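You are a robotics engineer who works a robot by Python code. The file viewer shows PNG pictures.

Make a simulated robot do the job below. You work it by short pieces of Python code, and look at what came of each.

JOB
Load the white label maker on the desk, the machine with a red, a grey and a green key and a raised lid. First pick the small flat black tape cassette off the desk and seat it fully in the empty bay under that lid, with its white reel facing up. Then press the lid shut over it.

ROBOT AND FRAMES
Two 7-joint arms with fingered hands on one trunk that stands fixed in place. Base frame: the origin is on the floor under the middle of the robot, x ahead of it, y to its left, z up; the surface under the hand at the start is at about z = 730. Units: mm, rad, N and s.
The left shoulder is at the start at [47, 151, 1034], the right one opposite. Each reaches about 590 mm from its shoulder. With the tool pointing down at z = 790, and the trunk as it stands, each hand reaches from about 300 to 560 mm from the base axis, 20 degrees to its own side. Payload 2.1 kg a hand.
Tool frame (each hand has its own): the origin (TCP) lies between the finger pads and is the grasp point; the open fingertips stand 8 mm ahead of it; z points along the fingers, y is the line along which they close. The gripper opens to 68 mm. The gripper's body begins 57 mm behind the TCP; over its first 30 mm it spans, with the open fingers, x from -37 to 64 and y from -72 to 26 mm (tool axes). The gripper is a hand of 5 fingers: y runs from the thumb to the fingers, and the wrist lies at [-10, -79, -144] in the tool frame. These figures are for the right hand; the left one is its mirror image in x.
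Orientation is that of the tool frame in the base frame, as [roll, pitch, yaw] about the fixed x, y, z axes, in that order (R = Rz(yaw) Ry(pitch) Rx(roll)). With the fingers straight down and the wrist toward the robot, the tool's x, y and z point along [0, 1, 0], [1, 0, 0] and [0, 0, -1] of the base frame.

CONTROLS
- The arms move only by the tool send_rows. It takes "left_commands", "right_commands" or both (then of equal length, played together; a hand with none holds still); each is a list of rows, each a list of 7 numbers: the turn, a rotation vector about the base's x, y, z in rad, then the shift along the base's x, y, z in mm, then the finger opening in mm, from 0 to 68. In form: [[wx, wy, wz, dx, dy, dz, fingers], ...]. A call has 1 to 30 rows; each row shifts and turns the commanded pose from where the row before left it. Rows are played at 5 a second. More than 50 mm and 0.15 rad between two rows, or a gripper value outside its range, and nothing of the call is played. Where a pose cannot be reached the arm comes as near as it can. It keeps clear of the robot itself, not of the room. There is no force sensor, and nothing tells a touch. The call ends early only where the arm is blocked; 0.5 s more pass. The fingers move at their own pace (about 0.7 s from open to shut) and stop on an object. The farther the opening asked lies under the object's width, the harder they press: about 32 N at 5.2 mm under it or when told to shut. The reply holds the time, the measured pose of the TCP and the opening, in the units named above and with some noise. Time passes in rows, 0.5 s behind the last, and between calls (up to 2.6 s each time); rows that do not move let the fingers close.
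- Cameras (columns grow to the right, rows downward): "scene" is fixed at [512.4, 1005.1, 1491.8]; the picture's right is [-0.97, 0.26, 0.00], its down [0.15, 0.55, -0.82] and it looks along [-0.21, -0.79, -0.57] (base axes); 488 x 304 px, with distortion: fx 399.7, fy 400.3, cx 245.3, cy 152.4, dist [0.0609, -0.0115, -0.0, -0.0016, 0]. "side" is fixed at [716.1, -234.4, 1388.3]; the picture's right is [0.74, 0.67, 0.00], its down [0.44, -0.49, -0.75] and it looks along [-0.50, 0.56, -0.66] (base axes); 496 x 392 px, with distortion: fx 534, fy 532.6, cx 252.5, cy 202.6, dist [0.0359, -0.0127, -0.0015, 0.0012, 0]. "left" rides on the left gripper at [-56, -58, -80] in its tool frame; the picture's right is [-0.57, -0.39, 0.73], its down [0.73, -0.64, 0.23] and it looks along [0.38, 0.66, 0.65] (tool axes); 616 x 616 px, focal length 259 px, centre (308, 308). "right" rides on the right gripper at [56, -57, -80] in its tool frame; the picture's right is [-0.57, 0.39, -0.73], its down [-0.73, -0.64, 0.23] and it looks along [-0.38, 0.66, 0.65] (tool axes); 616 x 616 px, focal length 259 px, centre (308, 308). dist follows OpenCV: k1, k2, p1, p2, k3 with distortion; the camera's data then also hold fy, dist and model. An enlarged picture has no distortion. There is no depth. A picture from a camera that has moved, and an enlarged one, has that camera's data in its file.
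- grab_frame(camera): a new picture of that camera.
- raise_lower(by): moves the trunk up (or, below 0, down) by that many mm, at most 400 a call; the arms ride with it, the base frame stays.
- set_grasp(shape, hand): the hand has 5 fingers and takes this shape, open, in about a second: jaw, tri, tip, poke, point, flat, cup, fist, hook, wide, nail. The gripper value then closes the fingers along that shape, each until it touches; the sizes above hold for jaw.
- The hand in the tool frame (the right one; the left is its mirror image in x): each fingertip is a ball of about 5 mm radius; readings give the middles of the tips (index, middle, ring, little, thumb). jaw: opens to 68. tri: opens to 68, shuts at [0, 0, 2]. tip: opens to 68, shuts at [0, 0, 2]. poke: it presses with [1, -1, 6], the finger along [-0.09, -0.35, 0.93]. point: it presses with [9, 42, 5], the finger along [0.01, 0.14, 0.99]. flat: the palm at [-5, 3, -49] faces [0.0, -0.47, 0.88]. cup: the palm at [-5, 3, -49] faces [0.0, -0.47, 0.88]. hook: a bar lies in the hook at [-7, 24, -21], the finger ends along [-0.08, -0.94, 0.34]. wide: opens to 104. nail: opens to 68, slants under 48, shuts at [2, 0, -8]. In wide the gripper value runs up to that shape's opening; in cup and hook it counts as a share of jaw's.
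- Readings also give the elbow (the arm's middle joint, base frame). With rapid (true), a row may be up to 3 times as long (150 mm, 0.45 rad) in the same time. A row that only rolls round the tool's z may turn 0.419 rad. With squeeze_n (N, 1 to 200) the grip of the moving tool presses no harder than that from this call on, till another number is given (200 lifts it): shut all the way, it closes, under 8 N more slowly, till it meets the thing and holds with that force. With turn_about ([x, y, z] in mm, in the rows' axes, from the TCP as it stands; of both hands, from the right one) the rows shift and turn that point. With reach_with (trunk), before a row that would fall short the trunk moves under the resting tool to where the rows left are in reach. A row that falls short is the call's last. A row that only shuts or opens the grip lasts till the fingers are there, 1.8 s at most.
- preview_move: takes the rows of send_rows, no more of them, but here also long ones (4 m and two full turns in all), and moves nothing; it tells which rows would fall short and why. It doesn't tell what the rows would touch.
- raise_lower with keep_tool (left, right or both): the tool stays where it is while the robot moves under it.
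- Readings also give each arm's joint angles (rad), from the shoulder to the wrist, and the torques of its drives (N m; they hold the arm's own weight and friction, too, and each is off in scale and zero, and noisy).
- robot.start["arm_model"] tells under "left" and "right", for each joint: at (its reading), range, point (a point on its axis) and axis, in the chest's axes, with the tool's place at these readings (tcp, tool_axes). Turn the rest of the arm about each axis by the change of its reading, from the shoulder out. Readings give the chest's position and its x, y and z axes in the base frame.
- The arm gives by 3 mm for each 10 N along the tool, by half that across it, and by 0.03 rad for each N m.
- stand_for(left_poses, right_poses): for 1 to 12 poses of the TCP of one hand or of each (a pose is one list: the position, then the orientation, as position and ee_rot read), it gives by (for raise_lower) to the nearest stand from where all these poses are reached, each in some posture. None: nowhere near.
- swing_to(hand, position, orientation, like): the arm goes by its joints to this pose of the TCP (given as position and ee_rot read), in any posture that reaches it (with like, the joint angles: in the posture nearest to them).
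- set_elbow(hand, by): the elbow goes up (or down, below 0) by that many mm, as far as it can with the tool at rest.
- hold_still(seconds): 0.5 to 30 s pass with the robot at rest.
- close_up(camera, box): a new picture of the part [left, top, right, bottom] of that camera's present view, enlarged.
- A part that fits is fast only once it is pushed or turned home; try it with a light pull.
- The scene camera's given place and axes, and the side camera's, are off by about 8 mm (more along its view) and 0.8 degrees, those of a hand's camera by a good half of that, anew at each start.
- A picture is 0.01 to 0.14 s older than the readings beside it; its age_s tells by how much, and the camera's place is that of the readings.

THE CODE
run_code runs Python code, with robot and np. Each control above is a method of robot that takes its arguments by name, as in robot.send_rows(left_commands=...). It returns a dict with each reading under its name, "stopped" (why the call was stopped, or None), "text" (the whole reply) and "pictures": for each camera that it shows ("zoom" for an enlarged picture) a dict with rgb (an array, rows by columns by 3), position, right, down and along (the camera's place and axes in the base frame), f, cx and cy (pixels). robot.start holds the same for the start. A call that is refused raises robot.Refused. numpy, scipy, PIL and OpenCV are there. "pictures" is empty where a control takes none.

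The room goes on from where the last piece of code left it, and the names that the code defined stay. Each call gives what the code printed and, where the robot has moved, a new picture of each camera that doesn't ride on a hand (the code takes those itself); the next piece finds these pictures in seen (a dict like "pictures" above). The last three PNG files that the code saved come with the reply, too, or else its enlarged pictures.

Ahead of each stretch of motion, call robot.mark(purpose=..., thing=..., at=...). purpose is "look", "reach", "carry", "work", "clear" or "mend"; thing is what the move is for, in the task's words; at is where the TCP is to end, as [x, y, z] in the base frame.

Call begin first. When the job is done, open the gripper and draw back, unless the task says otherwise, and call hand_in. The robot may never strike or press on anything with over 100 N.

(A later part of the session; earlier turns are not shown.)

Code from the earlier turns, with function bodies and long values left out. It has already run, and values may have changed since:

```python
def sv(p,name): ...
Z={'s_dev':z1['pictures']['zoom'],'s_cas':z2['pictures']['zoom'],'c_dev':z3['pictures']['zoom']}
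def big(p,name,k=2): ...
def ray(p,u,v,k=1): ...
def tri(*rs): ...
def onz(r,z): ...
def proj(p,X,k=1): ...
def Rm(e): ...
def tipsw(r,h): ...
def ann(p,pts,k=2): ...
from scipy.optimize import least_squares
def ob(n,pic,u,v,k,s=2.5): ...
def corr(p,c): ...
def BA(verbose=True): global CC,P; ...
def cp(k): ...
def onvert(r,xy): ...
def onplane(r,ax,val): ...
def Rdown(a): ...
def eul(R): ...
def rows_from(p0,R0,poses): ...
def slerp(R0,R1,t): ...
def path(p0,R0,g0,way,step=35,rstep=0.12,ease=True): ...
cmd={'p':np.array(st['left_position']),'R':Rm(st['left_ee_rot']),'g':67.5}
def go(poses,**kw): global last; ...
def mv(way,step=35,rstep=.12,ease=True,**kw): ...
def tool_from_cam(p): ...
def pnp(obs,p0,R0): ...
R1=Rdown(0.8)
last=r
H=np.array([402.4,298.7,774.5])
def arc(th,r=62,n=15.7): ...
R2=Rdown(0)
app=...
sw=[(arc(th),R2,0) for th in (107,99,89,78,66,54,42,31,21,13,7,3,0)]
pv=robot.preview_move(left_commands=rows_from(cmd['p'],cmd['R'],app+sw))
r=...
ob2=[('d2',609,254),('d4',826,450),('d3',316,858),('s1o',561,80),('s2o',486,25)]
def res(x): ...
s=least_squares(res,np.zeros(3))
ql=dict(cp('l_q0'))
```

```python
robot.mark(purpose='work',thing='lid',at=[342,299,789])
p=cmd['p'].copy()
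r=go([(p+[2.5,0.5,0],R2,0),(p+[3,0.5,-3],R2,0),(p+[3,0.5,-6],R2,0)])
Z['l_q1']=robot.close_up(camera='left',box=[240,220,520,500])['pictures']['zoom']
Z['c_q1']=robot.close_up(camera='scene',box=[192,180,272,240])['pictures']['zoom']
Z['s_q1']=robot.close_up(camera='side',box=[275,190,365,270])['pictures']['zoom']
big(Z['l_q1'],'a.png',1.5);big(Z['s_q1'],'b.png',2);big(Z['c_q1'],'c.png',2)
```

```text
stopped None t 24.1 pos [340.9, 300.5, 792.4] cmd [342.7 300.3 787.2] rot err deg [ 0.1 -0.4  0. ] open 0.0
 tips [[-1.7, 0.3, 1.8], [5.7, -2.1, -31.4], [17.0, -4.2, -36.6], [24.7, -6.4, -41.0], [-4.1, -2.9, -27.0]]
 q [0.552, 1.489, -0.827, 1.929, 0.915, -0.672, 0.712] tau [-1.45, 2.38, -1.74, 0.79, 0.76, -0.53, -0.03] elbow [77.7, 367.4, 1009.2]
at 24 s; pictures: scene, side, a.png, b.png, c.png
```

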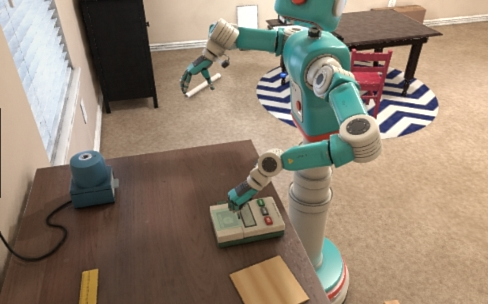

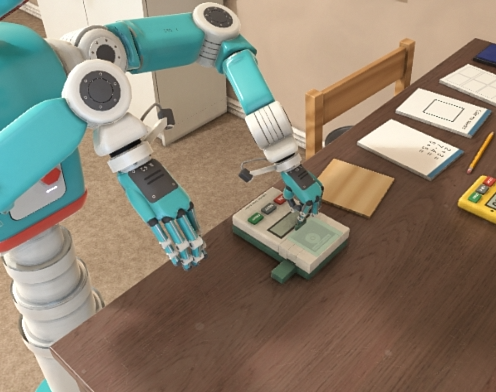

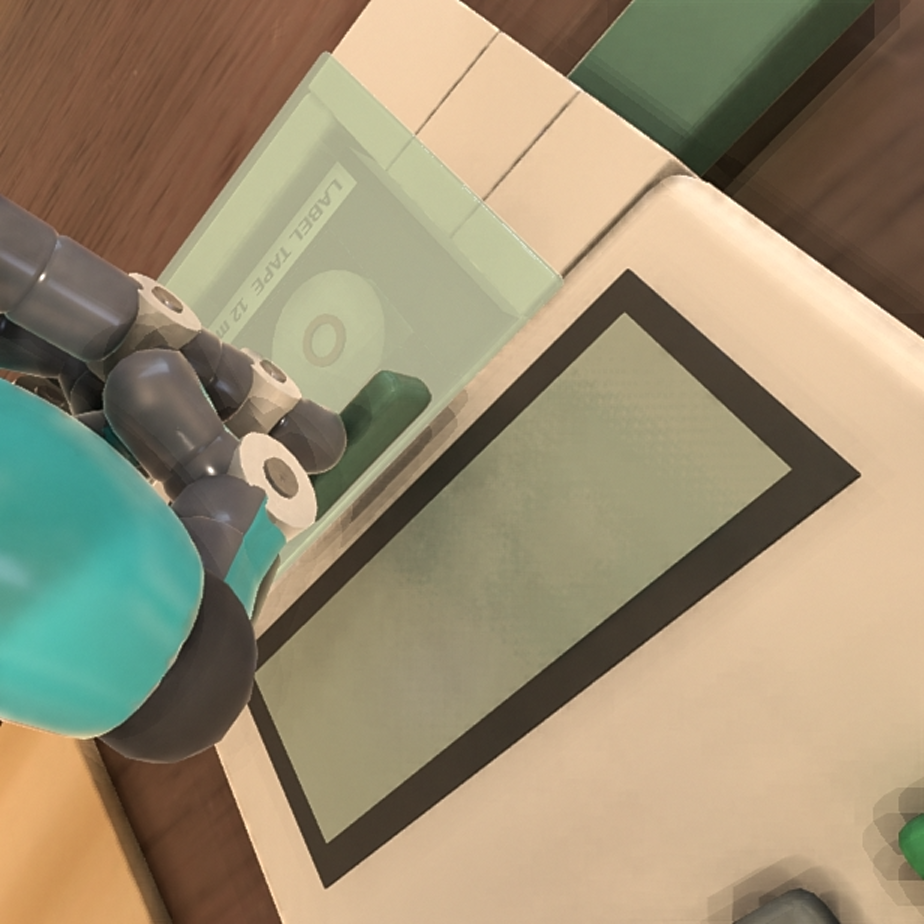

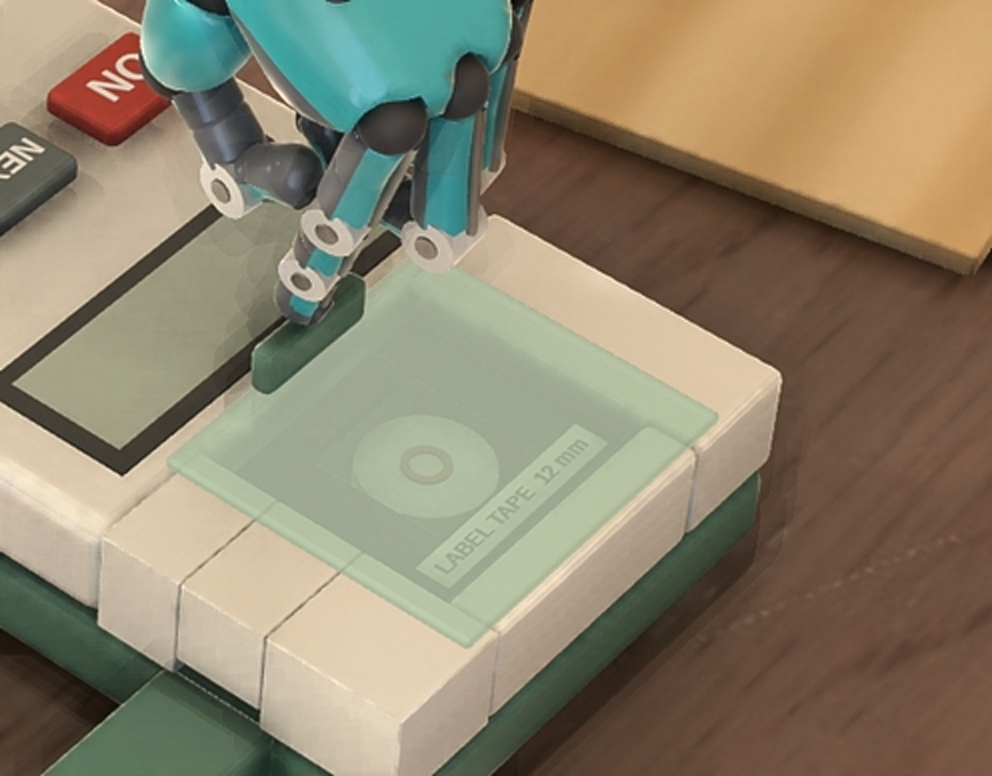

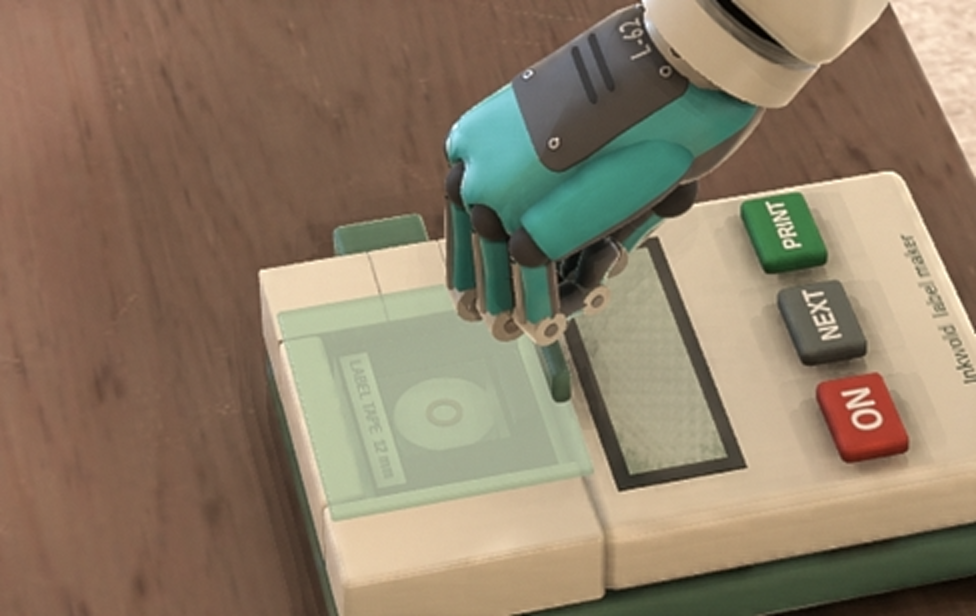

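```python
robot.mark(purpose='clear',thing='lid',at=[325,320,905])
p=cmd['p'].copy()
r=mv([(p+[0,0,30],R2,0),((325,320,905),R2,68)],step=35)
r=robot.set_grasp(shape='jaw',hand='left'); print(r['left_opening'],r['left_position'])
Z['c_e']=robot.close_up(camera='scene',box=[190,180,295,255])['pictures']['zoom']
Z['s_e']=robot.close_up(camera='side',box=[220,175,370,295])['pictures']['zoom']
Z['s_e2']=robot.close_up(camera='side',box=[275,190,365,270])['pictures']['zoom']
big(Z['s_e'],'a.png',2);big(Z['c_e'],'b.png',2);big(Z['s_e2'],'c.png',2)
```

```text
stopped None t 25.5 pos [322.0, 319.8, 904.9] cmd [325. 320. 905.] rot err deg [ 0.1  0.  -0. ] open 0.0
 tips [[-1.9, 0.7, 0.7], [5.7, -2.1, -31.4], [17.0, -4.2, -36.6], [24.7, -6.4, -41.0], [-4.1, -2.9, -27.0]]
 q [0.84, 1.787, -0.771, 2.053, 1.435, -0.855, 0.438] tau [1.33, 3.33, 2.79, -0.72, -0.11, 0.14, 0.08] elbow [38.8, 368.2, 1072.6]
63.0 [322.5, 317.5, 905.8]
at 26 s; pictures: scene, side, a.png, b.png, c.png
```

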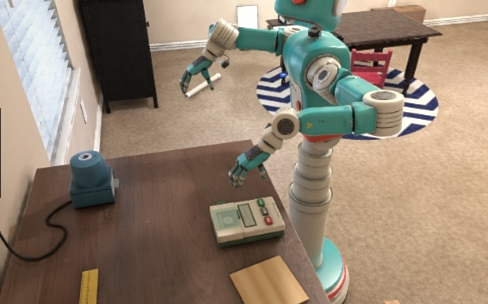

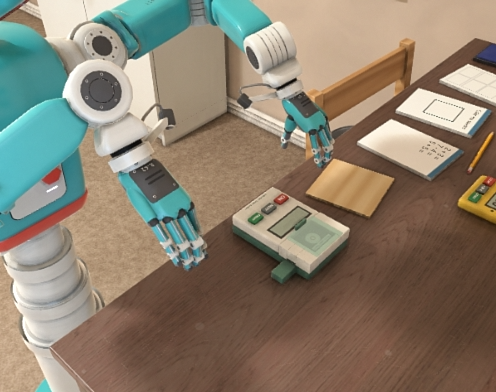

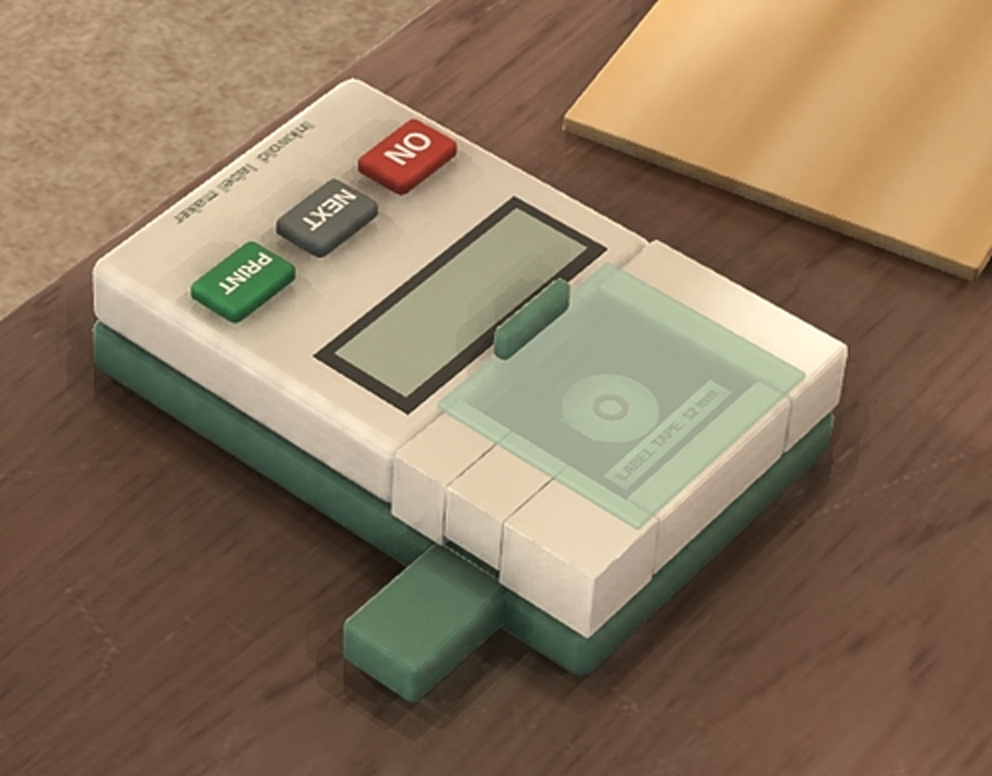

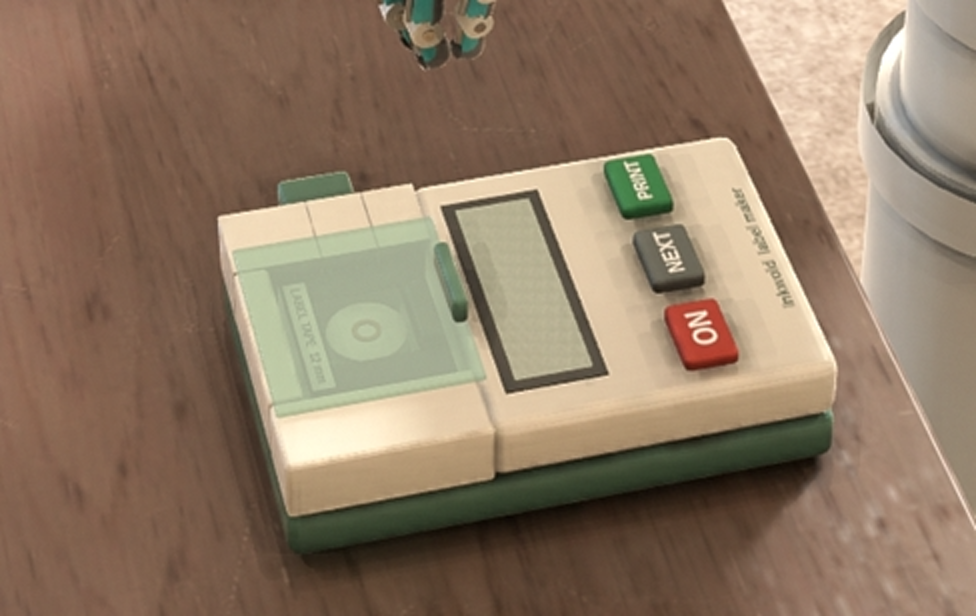

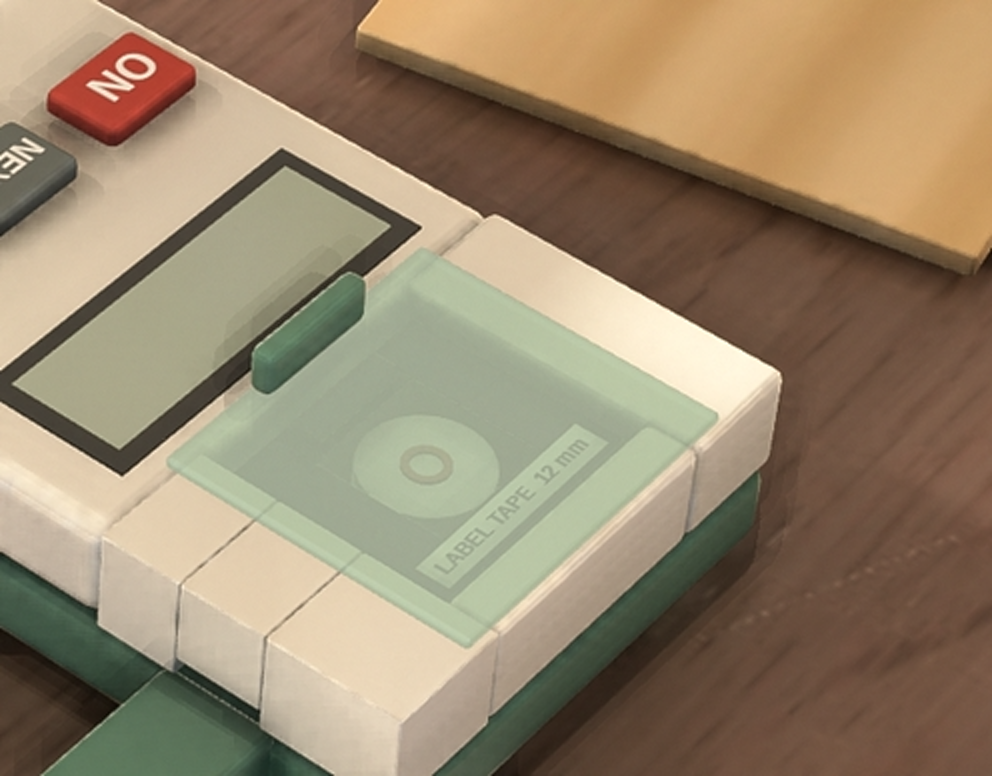

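Request:
hand_in()

```text
Handed in.
```

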